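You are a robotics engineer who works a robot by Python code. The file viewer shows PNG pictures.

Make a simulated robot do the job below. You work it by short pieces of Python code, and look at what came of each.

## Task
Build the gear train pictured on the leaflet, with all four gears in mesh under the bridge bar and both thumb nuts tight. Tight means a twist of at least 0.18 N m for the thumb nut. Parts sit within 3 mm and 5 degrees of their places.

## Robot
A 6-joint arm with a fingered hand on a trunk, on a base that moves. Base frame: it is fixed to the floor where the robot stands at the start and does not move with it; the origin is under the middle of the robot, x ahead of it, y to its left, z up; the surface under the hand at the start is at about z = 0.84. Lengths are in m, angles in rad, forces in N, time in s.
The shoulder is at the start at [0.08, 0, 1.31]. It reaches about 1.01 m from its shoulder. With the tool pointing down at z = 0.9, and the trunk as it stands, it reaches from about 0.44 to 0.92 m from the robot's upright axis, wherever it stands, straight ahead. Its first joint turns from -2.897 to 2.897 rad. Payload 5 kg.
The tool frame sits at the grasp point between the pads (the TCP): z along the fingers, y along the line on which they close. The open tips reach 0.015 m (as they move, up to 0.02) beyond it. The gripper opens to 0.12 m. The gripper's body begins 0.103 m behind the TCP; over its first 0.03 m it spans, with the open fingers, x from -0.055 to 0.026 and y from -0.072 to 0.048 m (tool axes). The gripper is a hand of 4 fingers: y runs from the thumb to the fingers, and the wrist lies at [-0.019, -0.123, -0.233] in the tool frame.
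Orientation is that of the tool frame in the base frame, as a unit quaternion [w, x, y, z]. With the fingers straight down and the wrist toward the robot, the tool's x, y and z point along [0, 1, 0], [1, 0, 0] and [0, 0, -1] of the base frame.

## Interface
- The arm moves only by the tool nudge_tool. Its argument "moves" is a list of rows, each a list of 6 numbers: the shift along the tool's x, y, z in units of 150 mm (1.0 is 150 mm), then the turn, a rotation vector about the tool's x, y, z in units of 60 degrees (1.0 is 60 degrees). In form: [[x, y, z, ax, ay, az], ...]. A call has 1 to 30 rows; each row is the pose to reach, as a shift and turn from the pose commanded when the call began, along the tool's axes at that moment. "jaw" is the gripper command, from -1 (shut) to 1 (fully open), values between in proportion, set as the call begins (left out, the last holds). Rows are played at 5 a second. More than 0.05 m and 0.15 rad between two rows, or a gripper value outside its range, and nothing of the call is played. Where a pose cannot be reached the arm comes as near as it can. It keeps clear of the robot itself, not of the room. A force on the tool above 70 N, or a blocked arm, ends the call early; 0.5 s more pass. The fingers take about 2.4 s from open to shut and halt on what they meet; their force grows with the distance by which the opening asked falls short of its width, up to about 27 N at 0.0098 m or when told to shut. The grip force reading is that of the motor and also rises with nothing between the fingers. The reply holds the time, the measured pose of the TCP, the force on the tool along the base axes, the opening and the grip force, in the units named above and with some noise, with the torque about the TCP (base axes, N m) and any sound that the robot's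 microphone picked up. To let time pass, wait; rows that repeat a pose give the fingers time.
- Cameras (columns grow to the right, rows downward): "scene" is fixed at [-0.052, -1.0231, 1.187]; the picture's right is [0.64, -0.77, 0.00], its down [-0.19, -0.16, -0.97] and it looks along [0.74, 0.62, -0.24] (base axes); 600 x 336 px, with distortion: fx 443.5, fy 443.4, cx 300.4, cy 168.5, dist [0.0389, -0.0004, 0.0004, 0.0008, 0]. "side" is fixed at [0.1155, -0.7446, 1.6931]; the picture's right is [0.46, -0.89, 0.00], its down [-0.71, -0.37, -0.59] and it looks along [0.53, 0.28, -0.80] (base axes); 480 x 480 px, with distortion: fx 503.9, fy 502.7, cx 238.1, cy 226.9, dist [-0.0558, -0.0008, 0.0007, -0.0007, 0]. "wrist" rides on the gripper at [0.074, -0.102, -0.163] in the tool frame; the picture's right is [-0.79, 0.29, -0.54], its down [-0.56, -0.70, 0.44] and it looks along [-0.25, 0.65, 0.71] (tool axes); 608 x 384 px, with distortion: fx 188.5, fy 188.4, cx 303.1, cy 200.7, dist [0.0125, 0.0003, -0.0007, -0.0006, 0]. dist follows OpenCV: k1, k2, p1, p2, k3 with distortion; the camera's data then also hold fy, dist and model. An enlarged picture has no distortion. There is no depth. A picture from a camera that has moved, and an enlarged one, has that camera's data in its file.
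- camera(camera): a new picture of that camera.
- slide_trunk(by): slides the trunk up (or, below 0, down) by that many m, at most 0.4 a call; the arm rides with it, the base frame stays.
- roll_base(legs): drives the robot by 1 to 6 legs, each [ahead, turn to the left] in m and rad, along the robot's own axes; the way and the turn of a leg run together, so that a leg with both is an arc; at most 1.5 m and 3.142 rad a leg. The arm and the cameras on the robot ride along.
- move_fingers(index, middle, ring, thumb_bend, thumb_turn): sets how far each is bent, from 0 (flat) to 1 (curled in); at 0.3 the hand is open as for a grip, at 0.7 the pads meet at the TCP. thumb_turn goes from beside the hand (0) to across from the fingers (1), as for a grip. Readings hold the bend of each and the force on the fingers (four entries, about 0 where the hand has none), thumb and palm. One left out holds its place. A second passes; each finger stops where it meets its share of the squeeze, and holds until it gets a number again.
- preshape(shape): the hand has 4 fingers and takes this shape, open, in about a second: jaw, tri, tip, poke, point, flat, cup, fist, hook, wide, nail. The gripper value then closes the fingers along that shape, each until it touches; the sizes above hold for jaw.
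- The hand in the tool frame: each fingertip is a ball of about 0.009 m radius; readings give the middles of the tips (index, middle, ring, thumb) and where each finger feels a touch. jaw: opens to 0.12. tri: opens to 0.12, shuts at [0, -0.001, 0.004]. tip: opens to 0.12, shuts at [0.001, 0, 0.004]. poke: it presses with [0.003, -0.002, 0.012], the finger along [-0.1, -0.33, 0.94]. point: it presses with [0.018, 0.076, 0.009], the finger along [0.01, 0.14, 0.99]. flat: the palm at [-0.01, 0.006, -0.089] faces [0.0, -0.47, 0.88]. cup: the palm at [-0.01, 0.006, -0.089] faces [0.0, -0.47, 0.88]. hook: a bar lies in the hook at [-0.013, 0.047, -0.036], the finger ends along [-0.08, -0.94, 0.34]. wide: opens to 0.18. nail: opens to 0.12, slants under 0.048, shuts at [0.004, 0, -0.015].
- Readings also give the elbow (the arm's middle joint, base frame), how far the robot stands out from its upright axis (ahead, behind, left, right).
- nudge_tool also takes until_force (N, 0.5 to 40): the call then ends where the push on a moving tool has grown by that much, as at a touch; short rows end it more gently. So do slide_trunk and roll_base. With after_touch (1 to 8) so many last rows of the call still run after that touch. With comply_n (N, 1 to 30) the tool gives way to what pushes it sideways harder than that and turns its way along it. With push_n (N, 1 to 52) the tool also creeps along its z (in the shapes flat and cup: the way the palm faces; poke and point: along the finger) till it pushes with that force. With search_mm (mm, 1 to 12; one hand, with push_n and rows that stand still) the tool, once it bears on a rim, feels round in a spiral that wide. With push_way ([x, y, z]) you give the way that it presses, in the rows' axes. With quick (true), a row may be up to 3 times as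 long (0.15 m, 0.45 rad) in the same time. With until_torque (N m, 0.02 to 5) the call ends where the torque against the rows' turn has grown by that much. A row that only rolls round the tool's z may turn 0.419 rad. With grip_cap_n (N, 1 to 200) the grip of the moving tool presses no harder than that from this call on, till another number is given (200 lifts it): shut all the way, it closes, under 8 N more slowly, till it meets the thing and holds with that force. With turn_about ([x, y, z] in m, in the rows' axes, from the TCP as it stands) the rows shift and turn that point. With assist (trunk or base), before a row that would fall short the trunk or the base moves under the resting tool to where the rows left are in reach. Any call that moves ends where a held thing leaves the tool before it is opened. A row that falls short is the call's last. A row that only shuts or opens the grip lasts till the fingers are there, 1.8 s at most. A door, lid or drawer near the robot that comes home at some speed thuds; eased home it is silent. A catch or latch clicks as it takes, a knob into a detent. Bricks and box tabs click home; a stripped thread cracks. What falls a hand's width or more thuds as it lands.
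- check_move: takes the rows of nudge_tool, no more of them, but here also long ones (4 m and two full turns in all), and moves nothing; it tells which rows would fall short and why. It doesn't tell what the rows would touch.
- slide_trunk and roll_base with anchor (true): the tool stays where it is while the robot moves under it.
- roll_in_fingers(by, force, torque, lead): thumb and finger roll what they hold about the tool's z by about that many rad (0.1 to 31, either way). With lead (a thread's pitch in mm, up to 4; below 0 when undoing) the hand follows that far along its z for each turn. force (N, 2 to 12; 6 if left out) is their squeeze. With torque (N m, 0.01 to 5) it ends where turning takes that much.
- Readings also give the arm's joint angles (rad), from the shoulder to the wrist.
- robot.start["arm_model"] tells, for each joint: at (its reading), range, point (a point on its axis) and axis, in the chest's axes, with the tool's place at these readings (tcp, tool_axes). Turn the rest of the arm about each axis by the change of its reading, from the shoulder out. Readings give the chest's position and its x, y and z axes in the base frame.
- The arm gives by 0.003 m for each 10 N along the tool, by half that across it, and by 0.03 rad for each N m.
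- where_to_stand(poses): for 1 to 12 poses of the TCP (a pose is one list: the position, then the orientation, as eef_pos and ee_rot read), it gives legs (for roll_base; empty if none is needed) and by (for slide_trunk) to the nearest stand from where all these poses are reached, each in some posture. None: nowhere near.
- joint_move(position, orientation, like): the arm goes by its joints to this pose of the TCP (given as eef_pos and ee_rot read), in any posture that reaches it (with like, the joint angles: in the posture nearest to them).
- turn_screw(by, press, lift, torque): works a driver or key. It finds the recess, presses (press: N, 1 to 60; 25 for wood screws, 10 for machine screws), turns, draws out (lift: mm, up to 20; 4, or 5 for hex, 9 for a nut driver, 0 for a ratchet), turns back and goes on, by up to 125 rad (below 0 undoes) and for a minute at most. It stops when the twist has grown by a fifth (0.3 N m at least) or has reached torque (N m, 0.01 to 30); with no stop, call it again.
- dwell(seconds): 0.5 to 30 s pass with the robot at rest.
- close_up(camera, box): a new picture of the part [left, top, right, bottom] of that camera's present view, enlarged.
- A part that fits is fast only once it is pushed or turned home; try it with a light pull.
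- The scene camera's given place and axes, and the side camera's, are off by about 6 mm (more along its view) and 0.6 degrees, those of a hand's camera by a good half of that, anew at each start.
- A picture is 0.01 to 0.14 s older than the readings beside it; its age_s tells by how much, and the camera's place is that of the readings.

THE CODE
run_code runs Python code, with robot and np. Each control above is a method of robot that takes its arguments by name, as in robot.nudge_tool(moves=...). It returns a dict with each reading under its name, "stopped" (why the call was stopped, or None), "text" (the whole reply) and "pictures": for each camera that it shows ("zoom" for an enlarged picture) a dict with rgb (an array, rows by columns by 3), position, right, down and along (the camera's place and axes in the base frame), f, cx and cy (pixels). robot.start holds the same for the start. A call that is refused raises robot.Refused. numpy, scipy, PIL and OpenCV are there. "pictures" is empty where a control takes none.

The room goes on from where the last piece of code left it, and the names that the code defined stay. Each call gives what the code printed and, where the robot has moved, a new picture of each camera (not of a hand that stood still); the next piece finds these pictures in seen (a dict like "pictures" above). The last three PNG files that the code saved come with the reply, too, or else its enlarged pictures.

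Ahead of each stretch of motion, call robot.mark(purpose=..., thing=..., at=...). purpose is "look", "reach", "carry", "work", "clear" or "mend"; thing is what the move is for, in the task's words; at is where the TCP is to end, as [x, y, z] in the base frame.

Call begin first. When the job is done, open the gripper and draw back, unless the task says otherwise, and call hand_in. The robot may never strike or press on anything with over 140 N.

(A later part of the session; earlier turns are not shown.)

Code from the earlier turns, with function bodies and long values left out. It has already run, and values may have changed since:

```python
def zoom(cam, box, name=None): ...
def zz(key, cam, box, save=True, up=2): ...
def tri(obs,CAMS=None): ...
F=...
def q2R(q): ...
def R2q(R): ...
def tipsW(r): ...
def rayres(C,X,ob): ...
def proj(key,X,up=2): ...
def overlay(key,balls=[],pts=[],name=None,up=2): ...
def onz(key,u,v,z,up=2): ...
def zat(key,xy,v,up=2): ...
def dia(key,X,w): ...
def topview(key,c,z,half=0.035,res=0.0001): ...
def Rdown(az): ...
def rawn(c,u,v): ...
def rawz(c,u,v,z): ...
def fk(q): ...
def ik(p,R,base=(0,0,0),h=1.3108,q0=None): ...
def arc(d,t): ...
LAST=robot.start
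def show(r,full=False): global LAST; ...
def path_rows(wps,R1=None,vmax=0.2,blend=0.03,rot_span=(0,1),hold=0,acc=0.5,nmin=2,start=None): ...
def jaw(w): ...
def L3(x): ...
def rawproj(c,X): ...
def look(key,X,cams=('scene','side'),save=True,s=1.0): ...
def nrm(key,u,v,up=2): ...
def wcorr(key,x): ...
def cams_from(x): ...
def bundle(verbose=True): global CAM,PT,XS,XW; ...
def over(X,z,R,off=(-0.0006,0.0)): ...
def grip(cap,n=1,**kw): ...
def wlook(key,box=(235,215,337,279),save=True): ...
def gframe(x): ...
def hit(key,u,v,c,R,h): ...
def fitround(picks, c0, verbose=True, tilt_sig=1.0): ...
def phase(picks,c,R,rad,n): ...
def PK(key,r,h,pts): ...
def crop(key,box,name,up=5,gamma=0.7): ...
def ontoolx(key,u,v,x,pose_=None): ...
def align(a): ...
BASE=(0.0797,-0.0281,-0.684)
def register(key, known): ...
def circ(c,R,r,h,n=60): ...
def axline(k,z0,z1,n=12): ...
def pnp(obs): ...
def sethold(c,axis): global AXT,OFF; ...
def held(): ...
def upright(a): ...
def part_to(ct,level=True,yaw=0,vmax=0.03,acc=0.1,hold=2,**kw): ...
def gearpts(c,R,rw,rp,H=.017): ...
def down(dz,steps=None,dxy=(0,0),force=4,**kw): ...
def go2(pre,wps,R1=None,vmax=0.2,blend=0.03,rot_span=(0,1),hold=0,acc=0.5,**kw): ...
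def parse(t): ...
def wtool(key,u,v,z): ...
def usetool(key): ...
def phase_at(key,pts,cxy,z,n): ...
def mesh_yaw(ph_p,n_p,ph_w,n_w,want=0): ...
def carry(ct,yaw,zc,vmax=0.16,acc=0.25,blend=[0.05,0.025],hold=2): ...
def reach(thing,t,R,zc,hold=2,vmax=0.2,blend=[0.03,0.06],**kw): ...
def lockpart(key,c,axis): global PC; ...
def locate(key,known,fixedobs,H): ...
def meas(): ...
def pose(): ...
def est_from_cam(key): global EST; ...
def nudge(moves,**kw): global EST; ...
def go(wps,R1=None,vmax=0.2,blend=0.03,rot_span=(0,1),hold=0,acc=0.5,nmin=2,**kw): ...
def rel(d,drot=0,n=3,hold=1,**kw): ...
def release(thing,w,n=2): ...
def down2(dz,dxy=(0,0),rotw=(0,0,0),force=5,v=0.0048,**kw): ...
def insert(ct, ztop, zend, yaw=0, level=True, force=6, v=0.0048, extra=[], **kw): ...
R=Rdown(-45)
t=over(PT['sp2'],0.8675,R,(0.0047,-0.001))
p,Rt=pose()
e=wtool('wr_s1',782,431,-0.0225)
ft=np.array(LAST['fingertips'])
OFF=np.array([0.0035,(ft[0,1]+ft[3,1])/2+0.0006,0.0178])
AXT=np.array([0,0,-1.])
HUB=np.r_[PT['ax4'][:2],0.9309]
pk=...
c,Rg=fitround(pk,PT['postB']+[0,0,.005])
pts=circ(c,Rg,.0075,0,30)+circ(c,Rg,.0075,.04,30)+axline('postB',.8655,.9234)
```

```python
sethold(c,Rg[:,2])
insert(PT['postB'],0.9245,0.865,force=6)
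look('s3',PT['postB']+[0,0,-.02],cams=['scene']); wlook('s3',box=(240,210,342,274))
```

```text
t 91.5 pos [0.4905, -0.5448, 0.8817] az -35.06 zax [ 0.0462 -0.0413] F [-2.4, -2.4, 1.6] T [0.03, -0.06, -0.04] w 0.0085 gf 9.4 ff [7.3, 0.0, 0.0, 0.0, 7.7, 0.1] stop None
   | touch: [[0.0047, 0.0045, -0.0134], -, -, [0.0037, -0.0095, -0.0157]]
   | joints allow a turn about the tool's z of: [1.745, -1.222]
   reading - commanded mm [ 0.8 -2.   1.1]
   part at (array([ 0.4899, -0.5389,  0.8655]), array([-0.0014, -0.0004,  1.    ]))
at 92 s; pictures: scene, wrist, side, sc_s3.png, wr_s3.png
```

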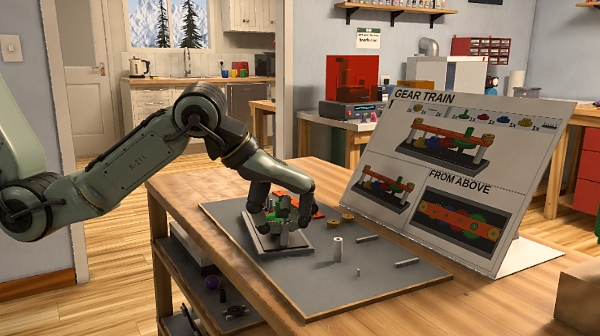

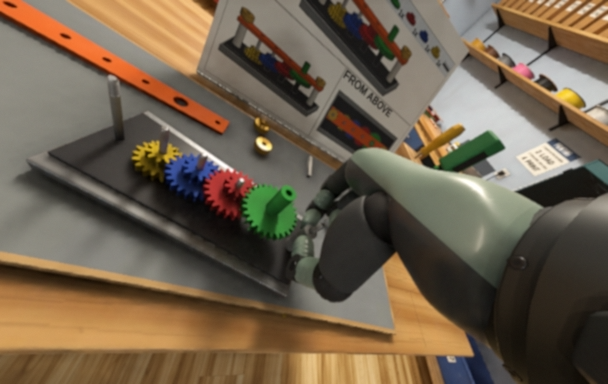

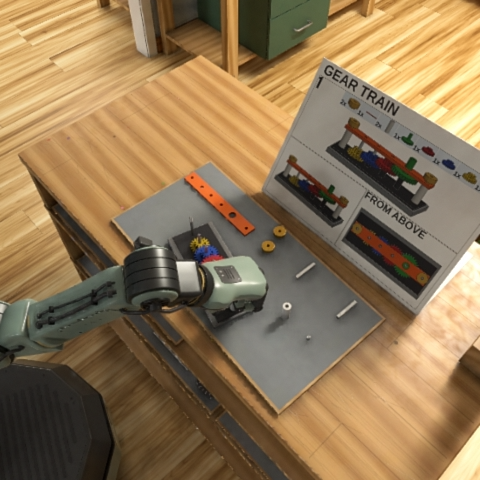

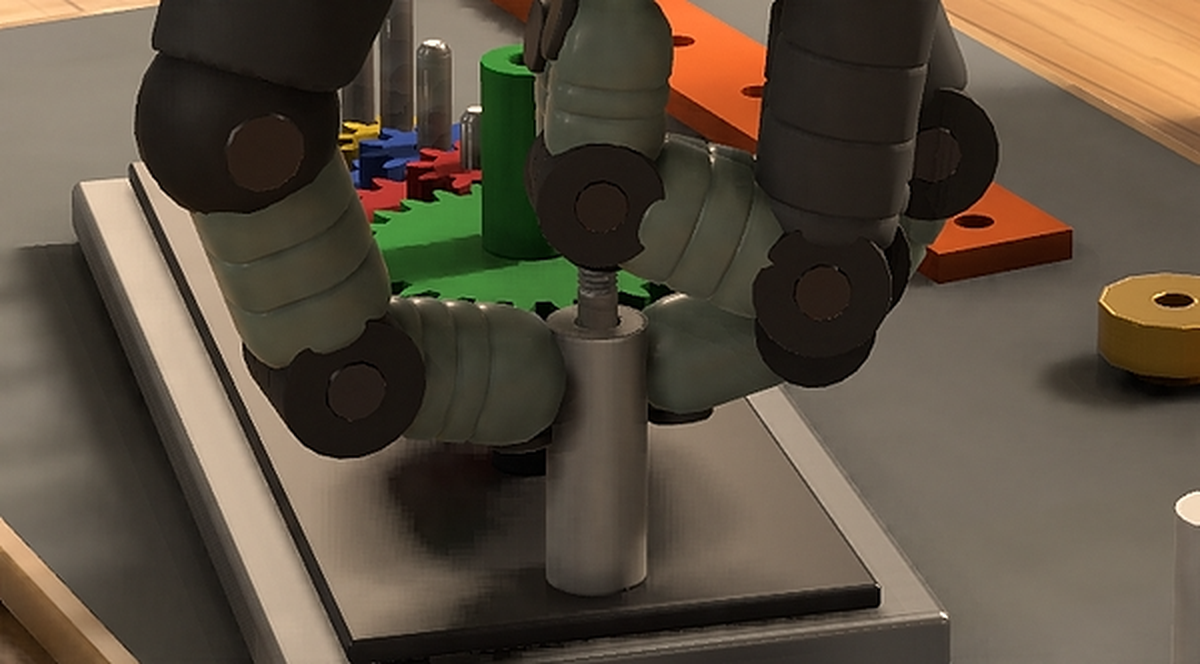

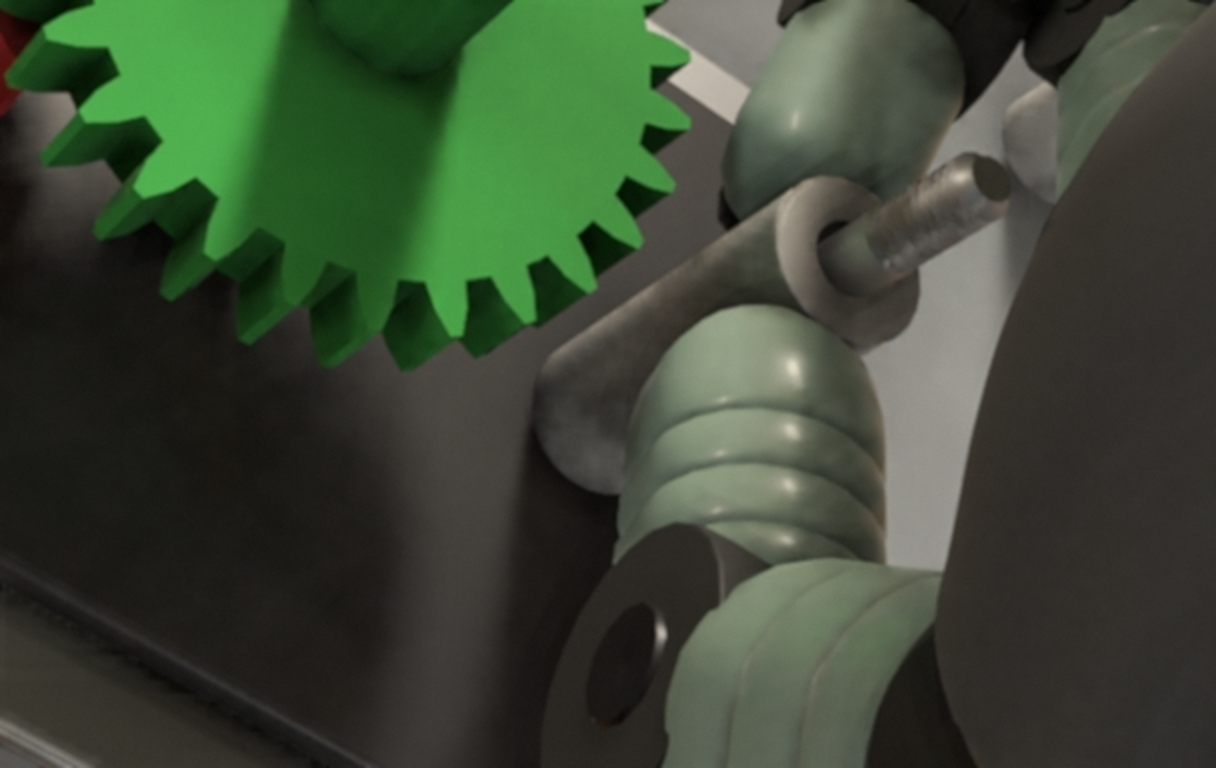

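```python
OFFS,AXTS=OFF.copy(),AXT.copy()
R=Rdown(-43); t=over(PT['sp1'],0.8675,R,(0.0047,-0.001))
release('spacer',0.027)
reach('spacer',t,R,0.945,blend=[0.015,0.035])
p,Rt=pose(); e=Rt.T@(PT['sp1']-p); print(LAST['fingertips'],e)
look('s4',PT['sp1']+[0,0,-.01],cams=['scene']); wlook('s4',box=(245,195,347,259))
```

```text
t 93.1 pos [0.4915, -0.5425, 0.8813] az -35.06 zax [ 0.0445 -0.0422] F [0.9, -0.3, 0.2] T [0.04, -0.02, -0.01] w 0.0282 gf 0.0 ff [0.0, 0.0, 0.0, 0.0, 0.0, 0.1] stop None
   | mean force: [-0.82, -0.75, 0.74]
   | joints allow a turn about the tool's z of: [1.745, -1.222]
   reading - commanded mm [1.6 0.8 0.3]
t 95.8 pos [0.5235, -0.6299, 0.8674] az -42.87 zax [ 0.0053 -0.0021] F [0.0, -0.1, 0.2] T [-0.02, 0.0, -0.05] w 0.0282 gf 0.1 ff [0.0, 0.1, 0.0, 0.0, 0.0, 0.1] stop None
   | mean force: [-0.01, 0.21, -0.15]
   | joints allow a turn about the tool's z of: [2.269, -1.396]
   reading - commanded mm [ 1.2  1.  -0.1]
[[0.0038, 0.023, -0.0148], [-0.0106, -0.0049, -0.0557], [-0.0329, -0.0079, -0.0666], [0.0028, -0.0241, -0.0161]] [ 0.0043 -0.001  -0.0217]
at 96 s; pictures: scene, wrist, side, sc_s4.png, wr_s4.png
```

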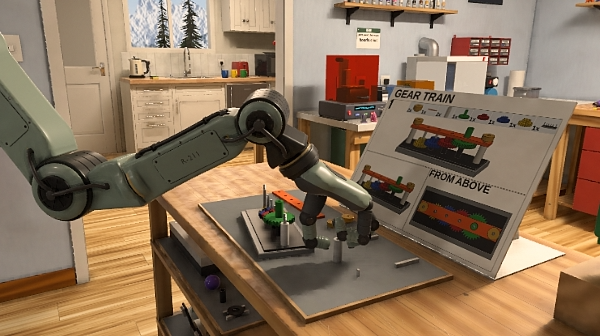

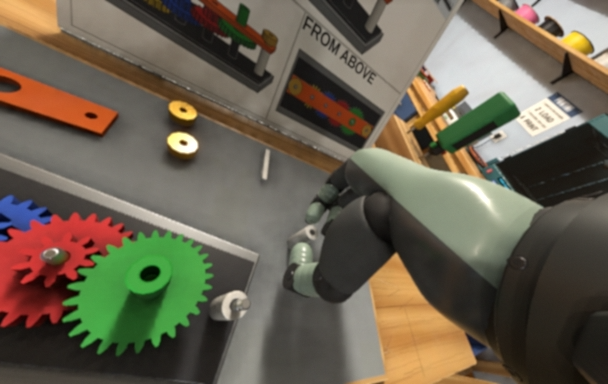

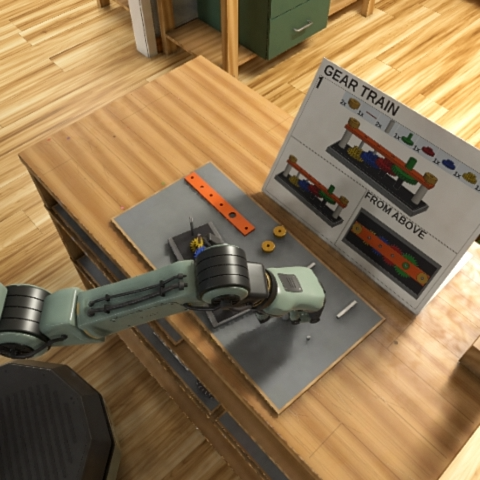

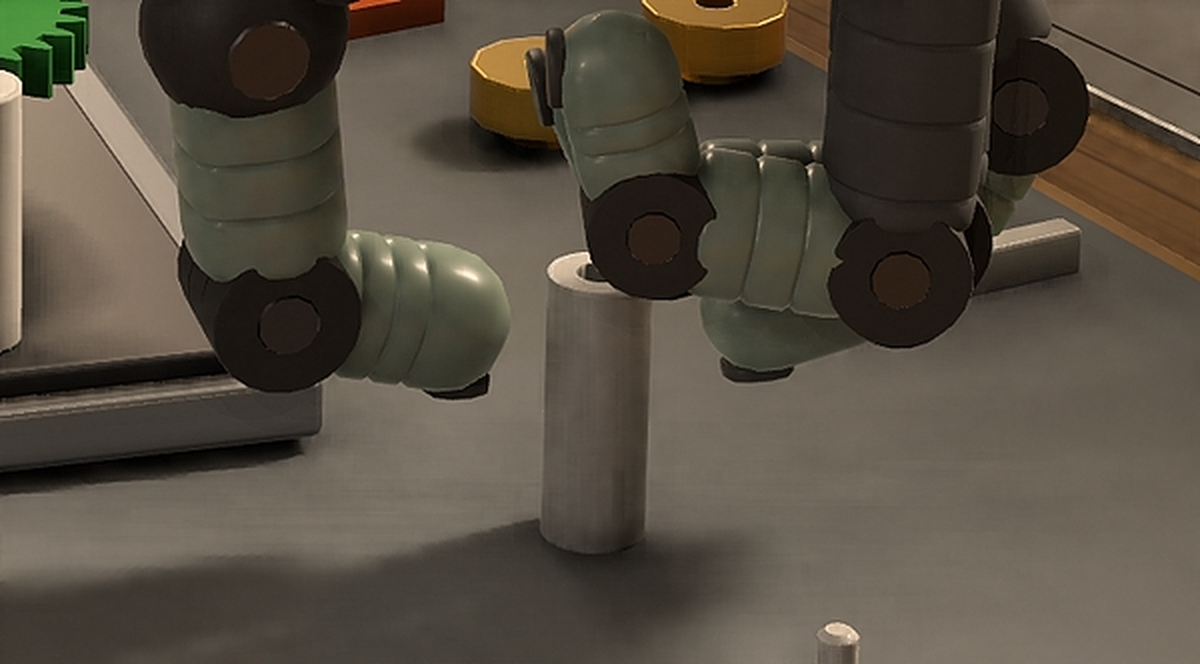

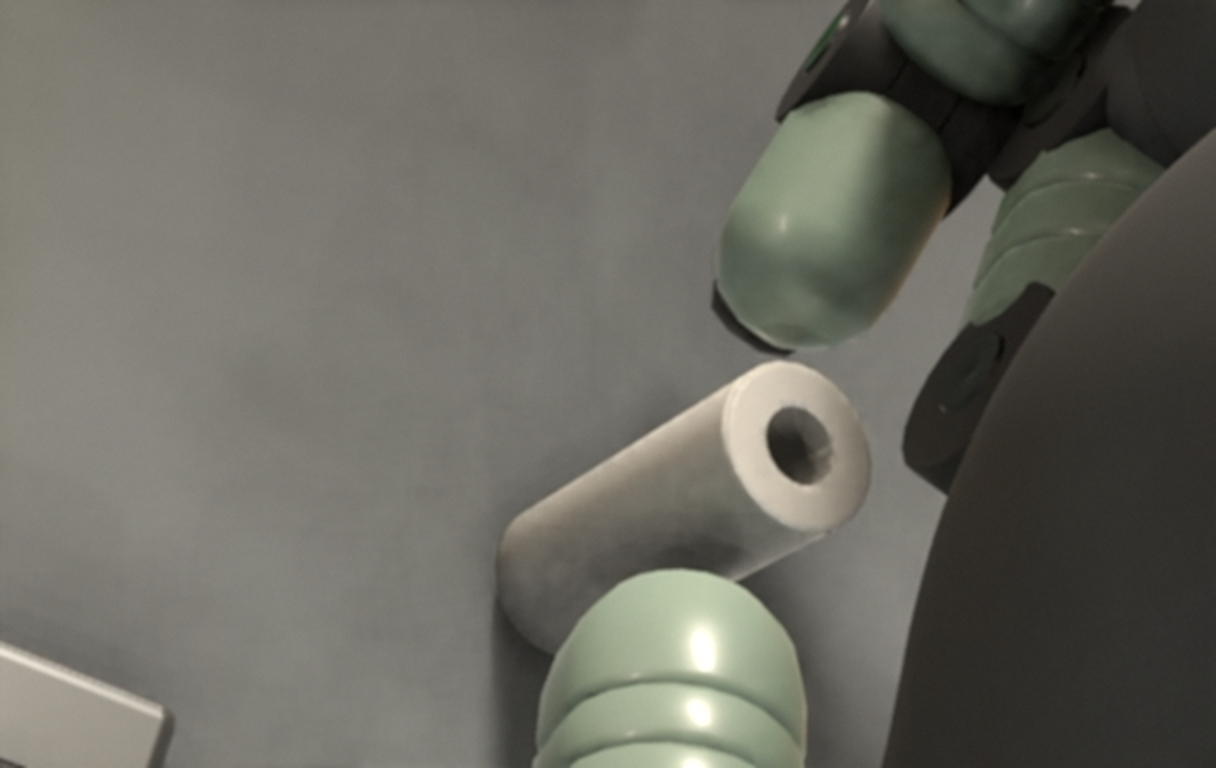

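```python
e=wtool('wr_s4',799,445,-0.0217); print(e)
rel([np.clip(e[0]-0.0035,-.0022,.002),np.clip(e[1]+0.001,-.002,.002),0],n=2,hold=3,jaw=-1,grip_cap_n=9)
print(LAST['fingertips'])
robot.mark(purpose='carry',thing='spacer',at=L3([0.595,-0.392,0.882]))
OFF,AXT=OFFS+[0,0,0.0015],AXTS.copy()
print(ik(PT['postA']+[0,0,0.04],Rdown(-35),BASE)[:2])
if min(LAST['finger forces'][0],LAST['finger forces'][4])>4:
    carry(PT['postA']+[0,0,0.004],8,0.962,blend=[0.045,0.015])
look('s5',PT['postA']+[0,0,.012]); wlook('s5',box=(240,210,342,274))
```

```text
[ 0.0012 -0.0002 -0.0217]
t 97.2 pos [0.522, -0.6333, 0.8673] az -42.87 zax [ 0.0071 -0.0013] F [0.8, -0.6, -1.1] T [-0.02, -0.01, -0.02] w 0.0093 gf 8.8 ff [5.2, 0.1, 0.0, 0.1, 4.8, 0.1] stop None
   | mean force: [0.09, -0.02, 0.06]
   | touch: [[0.0049, 0.0036, -0.0153], -, -, [0.0027, -0.0094, -0.0169]]
   | joints allow a turn about the tool's z of: [2.269, -1.396]
   reading - commanded mm [ 0.3 -0.5 -0.2]
[[0.0052, 0.0109, -0.0141], [-0.0113, -0.0049, -0.0596], [-0.0331, -0.0077, -0.0689], [0.0028, -0.0168, -0.017]]
(array([-0.045 ,  0.3878,  0.    ,  2.1065,  0.0177, -1.8489, -0.0176]), np.float64(1.1869528810295034e-13))
t 100.5 pos [0.5964, -0.3896, 0.9451] az -34.80 zax [ 0.0419 -0.0413] F [0.5, -0.1, -0.1] T [-0.01, 0.01, 0.0] w 0.007 gf 9.2 ff [8.2, 0.1, 0.0, 0.0, 8.2, 0.1] stop None
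   | mean force: [0.38, -0.16, -0.06]
   | touch: [[0.0046, 0.0051, -0.0156], -, -, [0.0032, -0.0089, -0.0152]]
   | joints allow a turn about the tool's z of: [1.047, -1.222]
   reading - commanded mm [1.3 1.7 0.5]
   part error mm [0.3  0.43 0.21] axis [ 0.0005 -0.0003  1.    ]
at 101 s; pictures: scene, wrist, side, sc_s5.png, sd_s5.png, wr_s5.png
```

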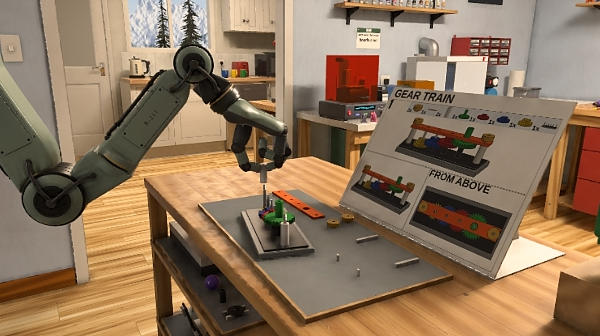

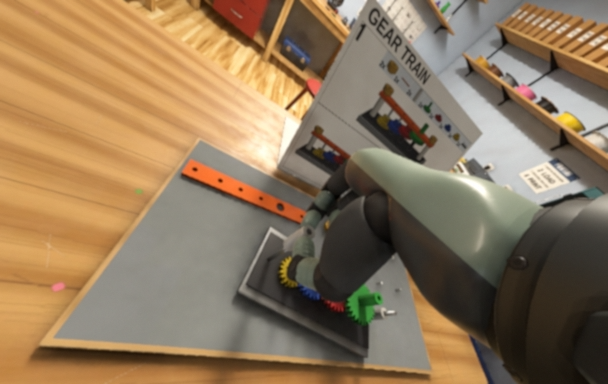

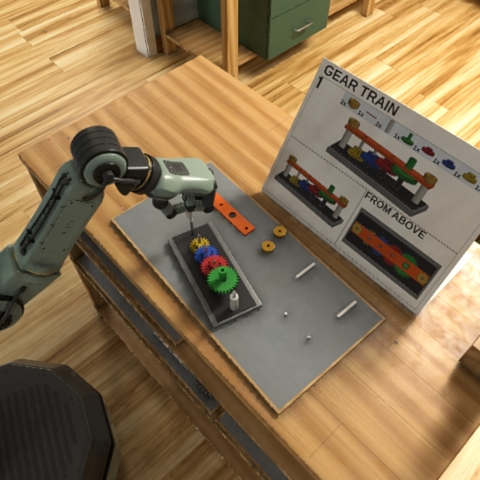

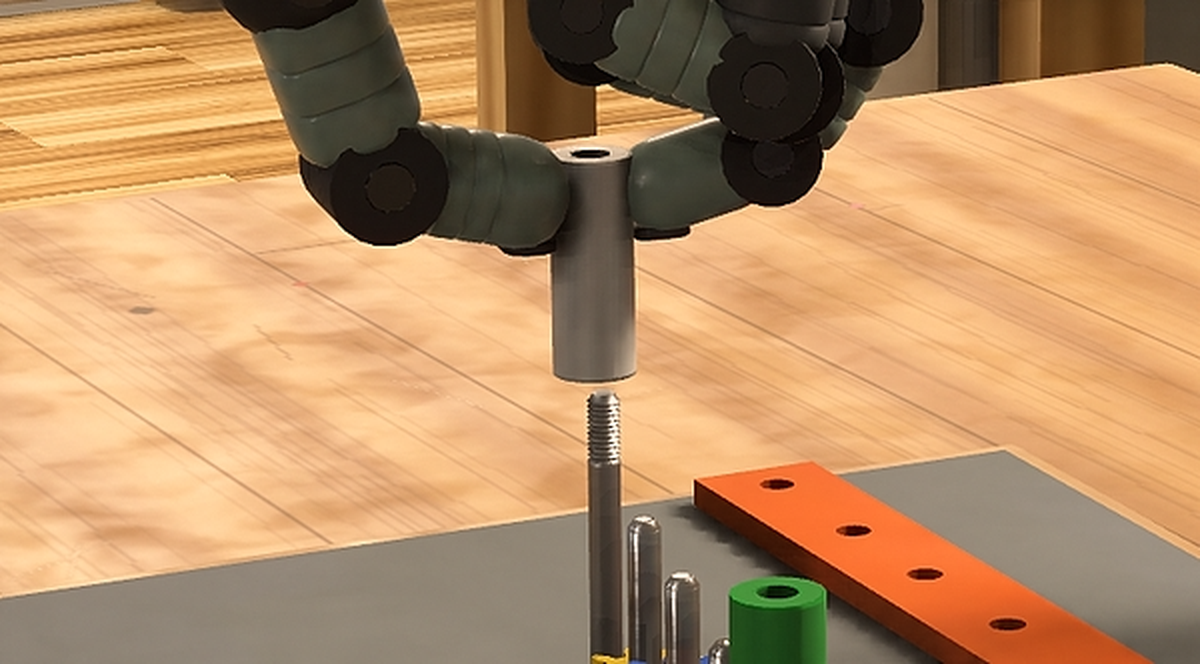

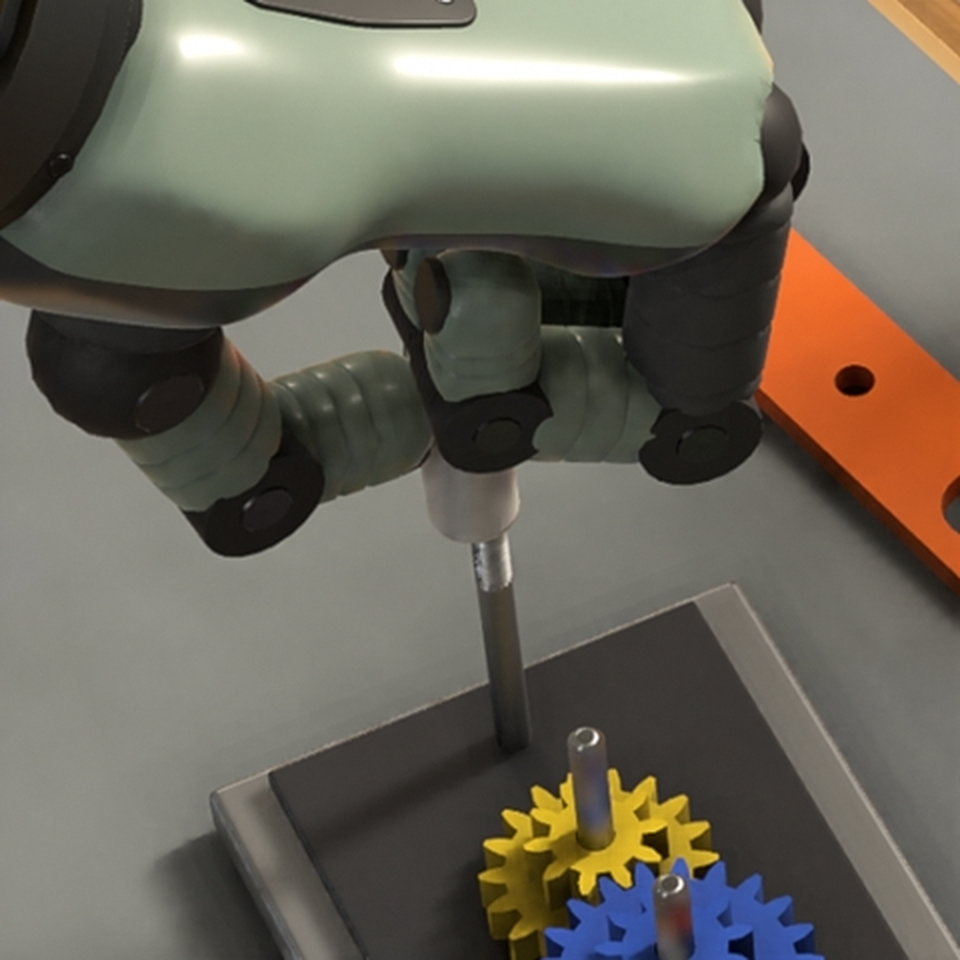

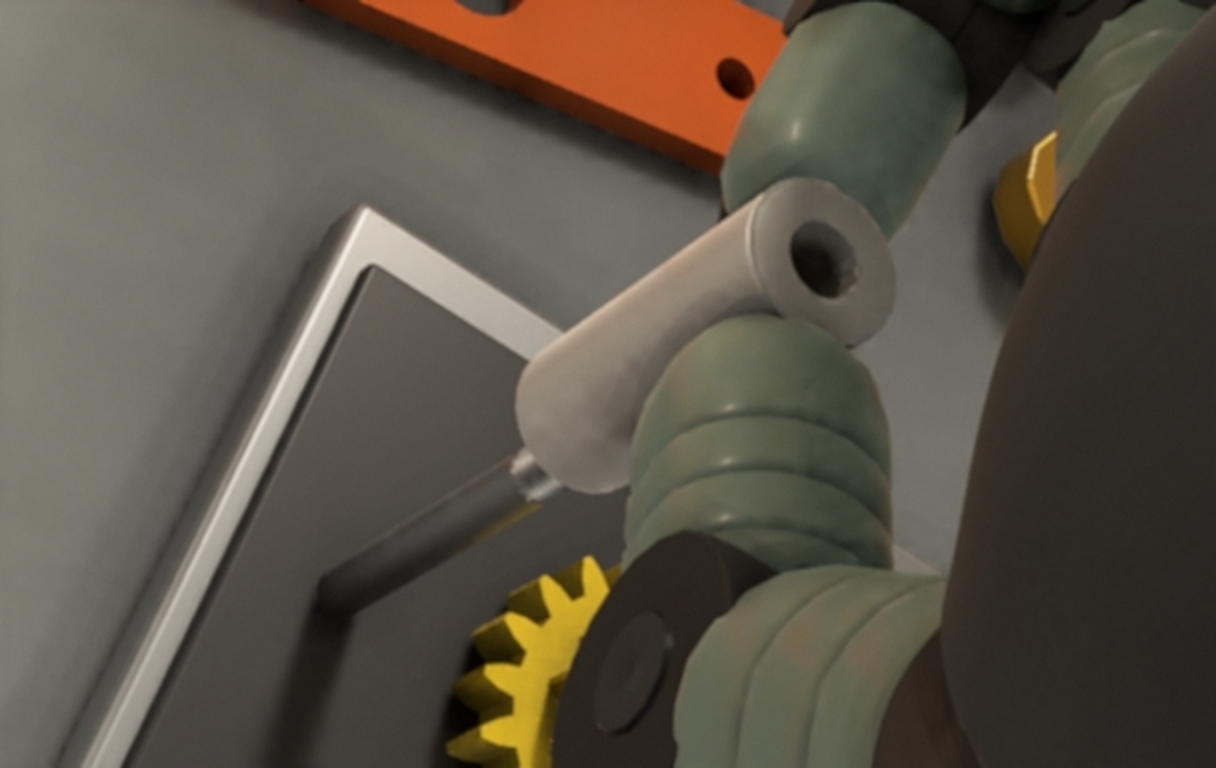

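```python
register('wr_s5',[(PT['h5'],(735,78)),(PT['pl2'],(372,266)),(np.r_[PT['postA'][:2],0.8653],(340,593))])
pk=PK('wr_s5',0,.04,[(824,259)])+PK('sc_s5',0,.04,[(590,154)])+PK('wr_s5',.0075,0,[(515,408),(527,450),(557,480),(595,494),(523,375)])\
 +PK('sc_s5',.0075,0,[(554,375),(573,381),(595,383),(617,381),(636,373)])+PK('sd_s5',.0075,0,[(429,512),(447,535),(476,543),(503,533),(519,508)])
c,Rg=fitround(pk,PT['postA']+[0,0,.005]); print('error',(c-PT['postA'])*1000)
pts=circ(c,Rg,.0075,0,30)+circ(c,Rg,.0075,.04,30)+axline('postA',.8655,.9234)
for k in ['sd_s5','wr_s5']: overlay(k,pts=pts)
```

```text
reg [-0.5304 -0.5154  0.3626] [-0.02  0.21  0.38 -0.36 -0.34  0.16]
bottom centre [ 0.5967 -0.3835  0.9264] axis [0.0042 0.0203 0.9998] tilt deg 1.19 rms 0.22
 in tool [ 0.0069 -0.0043  0.0181] [ 0.009   0.0506 -0.9987]
error [1.4794 3.3765 2.8929]
at 101 s; pictures: sd_s5_o.png, wr_s5_o.png
```

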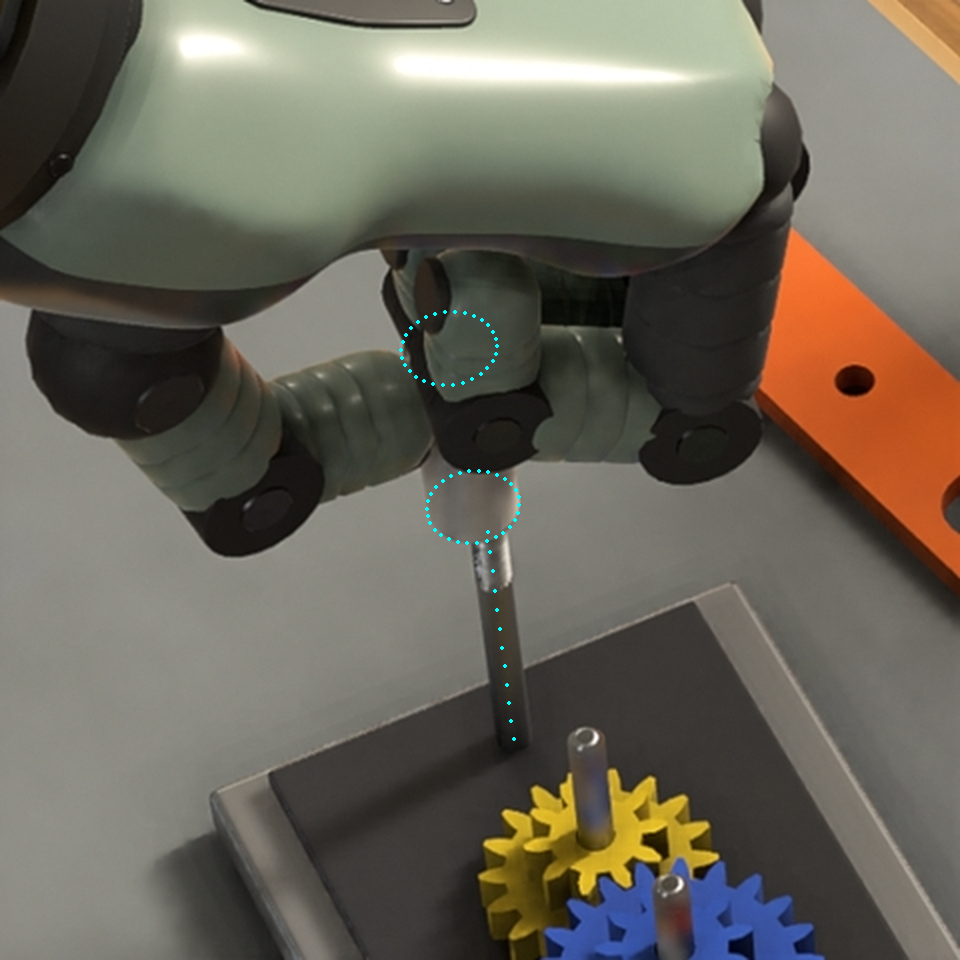

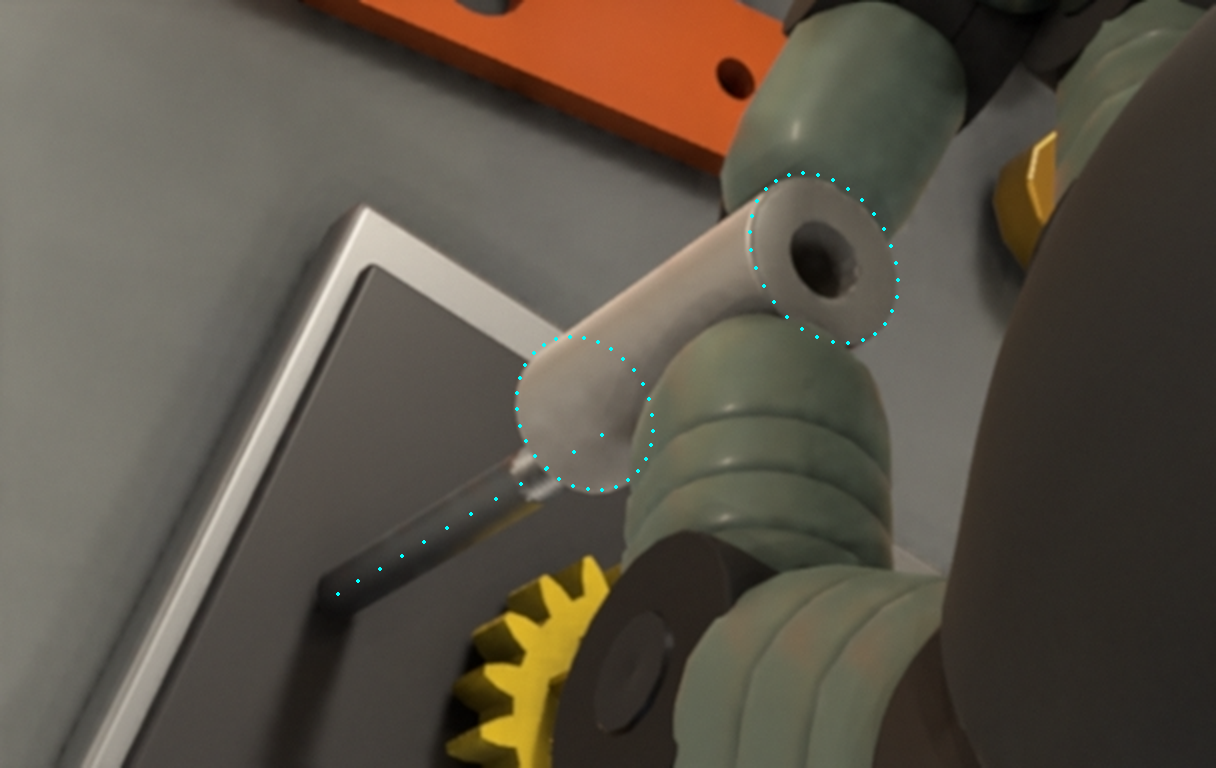

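```python
PF={k:tri([o for o in F[k] if not o[0].startswith('wr')])[0] for k in F}
print(PF['postA']-PT['postA'],PF['postB']-PT['postB'])
sethold(c,Rg[:,2])
insert(PF['postA'],0.9248,0.865,force=6)
look('s6',PT['postA']+[0,0,-.02],cams=['scene']); wlook('s6',box=(240,210,342,274))
```

```text
[ 0.0002  0.0001 -0.0001] [ 0.  0. -0.]
t 104.8 pos [0.5937, -0.3936, 0.883] az -34.82 zax [ 0.0435 -0.0314] F [0.2, 1.0, 1.8] T [0.01, 0.03, 0.0] w 0.0071 gf 9.0 ff [8.4, 0.0, 0.1, 0.1, 8.0, 0.0] stop None
   | touch: [[0.0045, 0.0038, -0.0144], -, -, [0.0045, -0.01, -0.0161]]
   | joints allow a turn about the tool's z of: [1.222, -1.396]
   reading - commanded mm [-0.4  0.9 -0.2]
   part at (array([ 0.5953, -0.3866,  0.8649]), array([0.0013, 0.004 , 1.    ]))
at 105 s; pictures: scene, wrist, side, sc_s6.png, wr_s6.png
```

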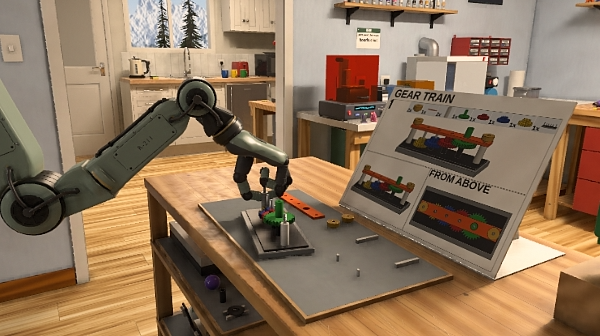

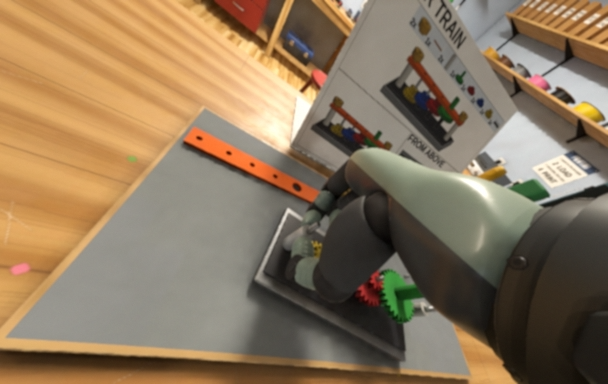

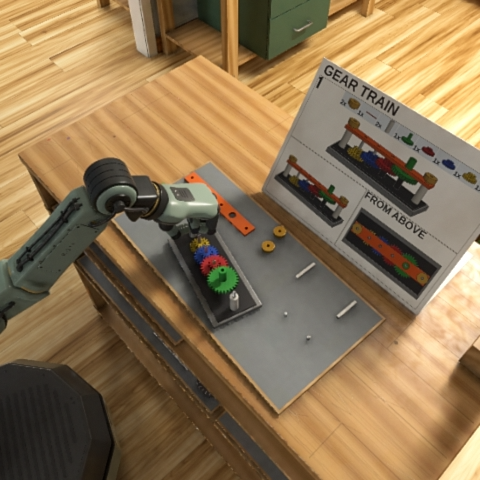

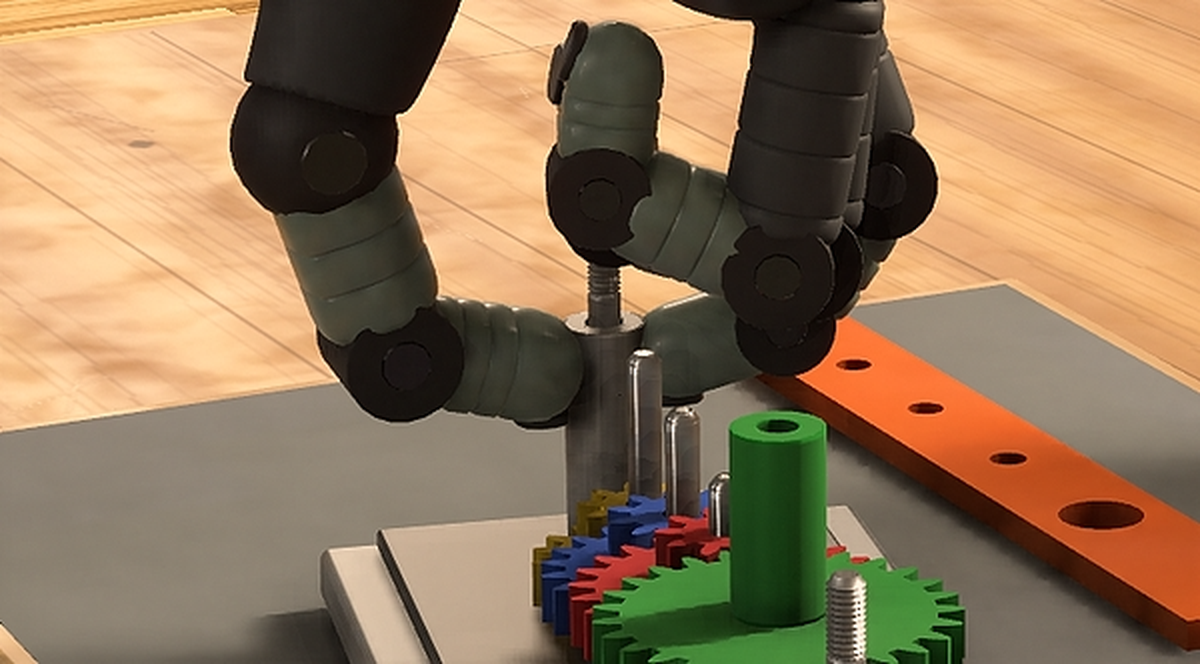

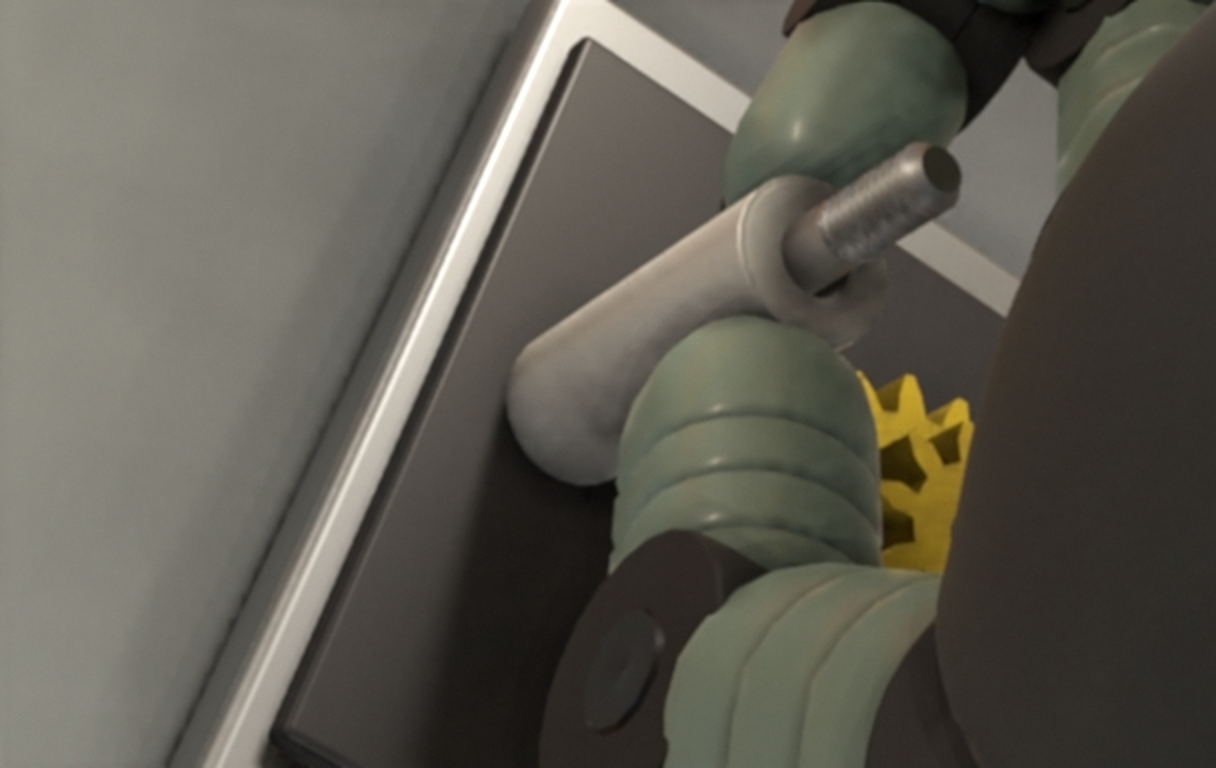

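```python
ub=(PF['h0']-PF['h5']); ub[2]=0; ub/=np.linalg.norm(ub)
BM=(PF['h0']+PF['h5'])/2; BG=BM+ub*0.001; azb=np.degrees(np.arctan2(ub[1],ub[0]))-90; print(BM,azb)
R=Rdown(azb-1.5); t=over(BG,0.8475,R,(0.0047,-0.0005)); print(ik(t,R,BASE)[:2])
release('spacer',0.039)
reach('bridge bar',t,R,0.94,blend=[0.012,0.05])
p,Rt=pose(); e=Rt.T@(BG-p); print(LAST['fingertips'],e)
look('k1',BG,cams=['scene']); wlook('k1',box=(245,195,347,259))
```

```text
[ 0.7014 -0.3863  0.8555] -21.674691345050547
(array([-0.1138,  0.4217,  0.    ,  1.6369,  0.1007, -1.4204, -0.1479]), np.float64(2.1769521308039048e-10))
t 106.5 pos [0.5935, -0.3939, 0.8827] az -34.82 zax [ 0.0443 -0.0287] F [-0.1, -0.2, -0.1] T [0.02, -0.04, 0.02] w 0.039 gf 0.0 ff [0.1, 0.0, 0.0, 0.1, 0.0, 0.0] stop None
   | mean force: [0.31, 0.34, 0.57]
   | joints allow a turn about the tool's z of: [1.222, -1.396]
   reading - commanded mm [-0.5  0.3 -0.4]
t 109.0 pos [0.7011, -0.3886, 0.846] az -23.41 zax [0.0011 0.0055] F [0.0, -0.4, 0.7] T [0.01, 0.04, 0.02] w 0.0386 gf 0.1 ff [0.0, 0.0, 0.0, 0.0, 0.1, 0.0] stop None
   | mean force: [0.33, -0.43, 0.06]
   | joints allow a turn about the tool's z of: [2.269, -1.745]
   reading - commanded mm [ 0.7  1.3 -1.5]
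[[0.0028, 0.029, -0.0145], [-0.0103, -0.0039, -0.0562], [-0.0328, -0.0074, -0.065], [0.0028, -0.0298, -0.0163]] [ 0.0044 -0.0005 -0.0086]
at 109 s; pictures: scene, wrist, side, sc_k1.png, wr_k1.png
```

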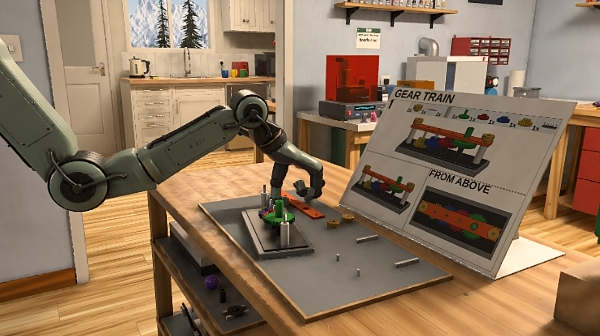

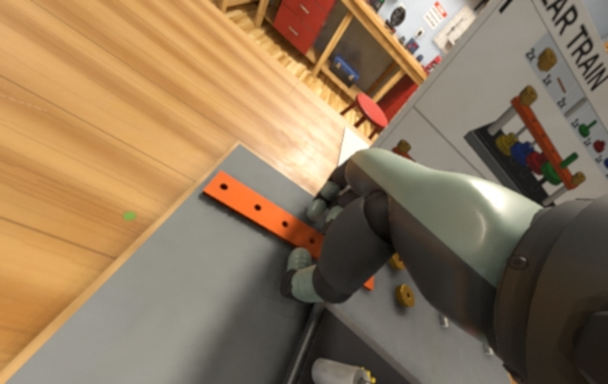

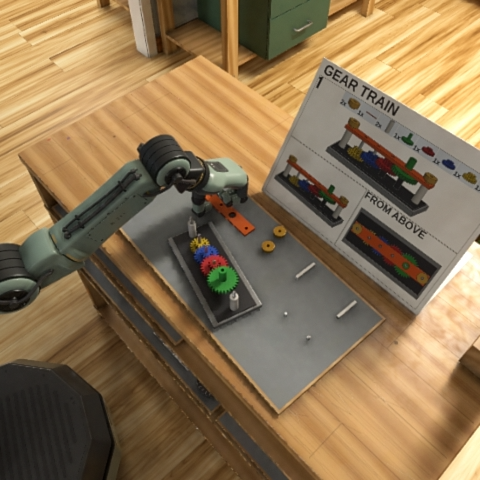

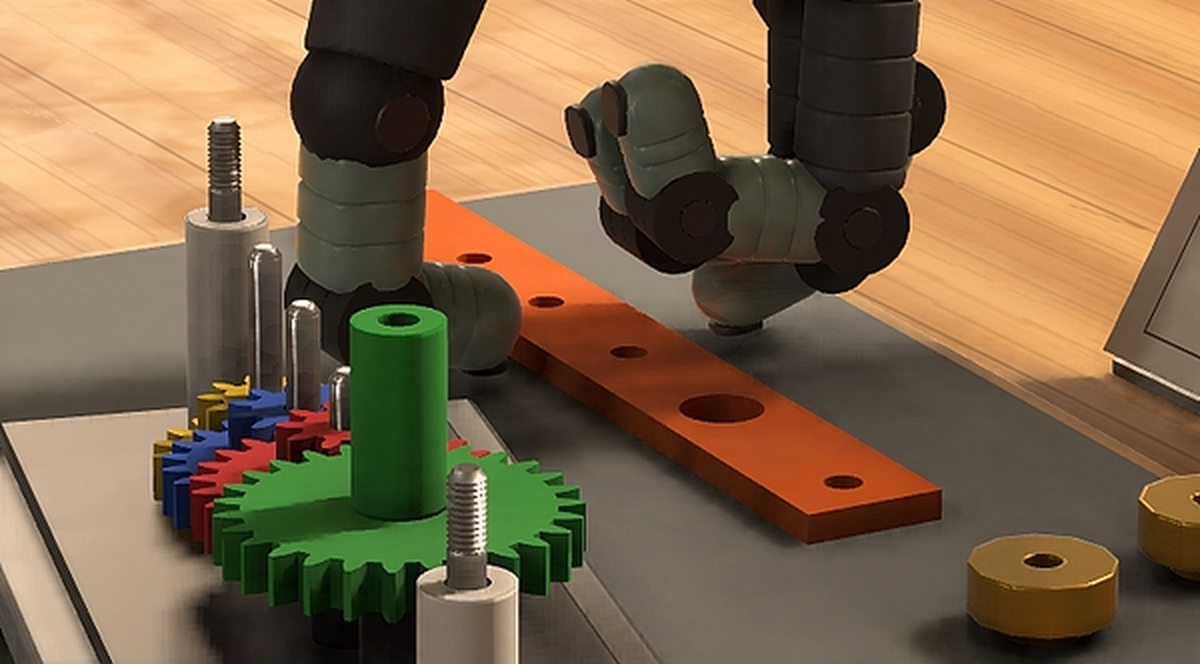

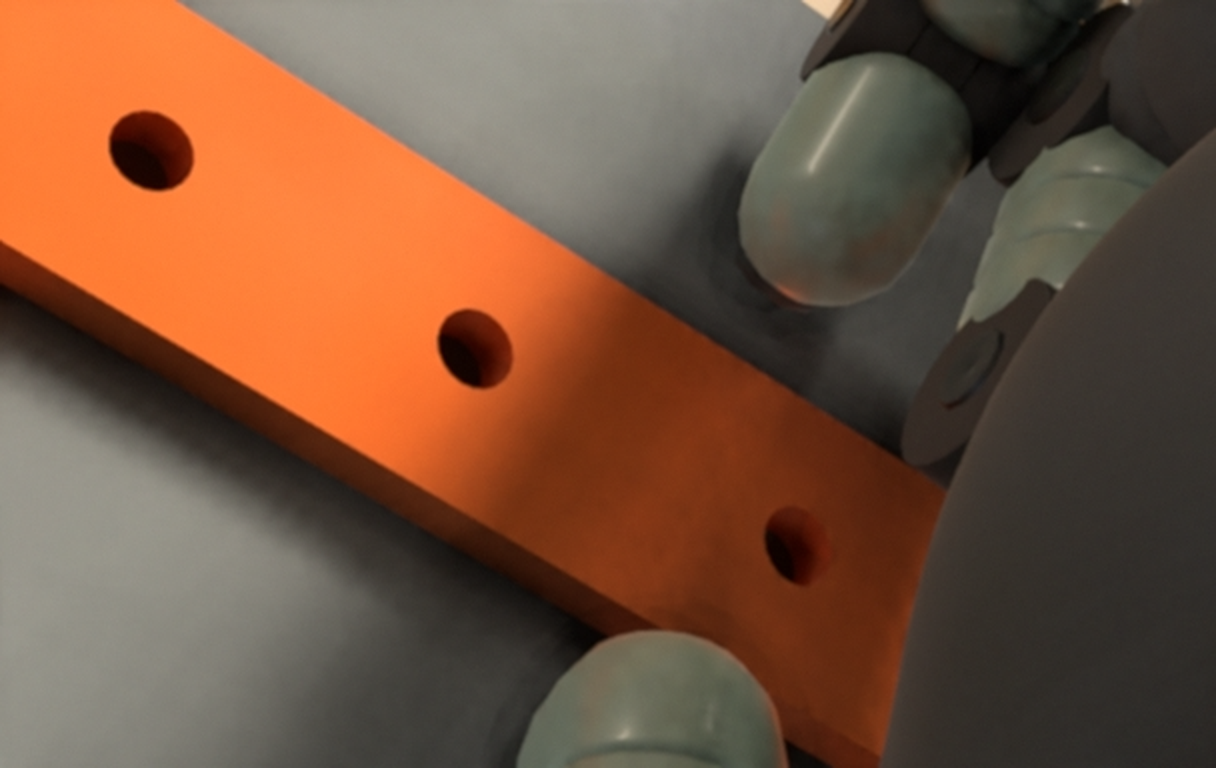

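```python
a2=wtool('wr_k1',475,348,-0.009); a3=wtool('wr_k1',797,546,-0.009); print(a2,a3)
g=a3+(a2-a3)*(11.6/35.07); print('centre of mass in tool',g)
rel([np.clip(g[0]-0.0035,-.003,.003),np.clip(g[1]+0.0005,-.002,.002),0.0015],n=2,hold=2,push_n=2.5)
nudge([[0]*6]*5,push_n=2.5,jaw=-1,grip_cap_n=9)
print(LAST['fingertips'])
look('k2',BG,cams=['scene']); wlook('k2',box=(245,195,347,259))
```

```text
[ 0.0269 -0.0014 -0.009 ] [-0.0081 -0.0003 -0.009 ]
centre of mass in tool [ 0.0035 -0.0007 -0.009 ]
t 110.2 pos [0.7008, -0.3893, 0.8435] az -23.41 zax [0.005  0.0033] F [0.0, -0.5, 3.1] T [0.0, -0.04, -0.01] w 0.0391 gf 0.1 ff [2.8, 0.1, 0.1, 0.1, 0.2, 0.0] stop None
   | mean force: [0.17, -0.1, 1.75]
   | touch: [[0.0084, 0.0234, -0.0066], -, -, -]
   | joints allow a turn about the tool's z of: [2.269, -1.745]
   reading - commanded mm [ 0.4  0.2 -1.9]
t 112.4 pos [0.7013, -0.3887, 0.8437] az -23.41 zax [0.0039 0.005 ] F [0.4, -0.3, 1.4] T [0.0, -0.02, 0.0] w 0.0218 gf 5.1 ff [6.1, 0.0, 0.0, 0.0, 5.1, 0.1] stop None
   | mean force: [0.63, -0.28, 2.51]
   | touch: [[0.0023, 0.014, -0.0101], -, -, [0.0025, -0.0145, -0.0101]]
   | joints allow a turn about the tool's z of: [2.269, -1.745]
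   reading - commanded mm [0.8 0.7 0.2]
[[0.0038, 0.0205, -0.0152], [-0.0114, -0.0043, -0.0634], [-0.0327, -0.0074, -0.0724], [0.0034, -0.0225, -0.0169]]
at 112 s; pictures: scene, wrist, side, sc_k2.png, wr_k2.png
```

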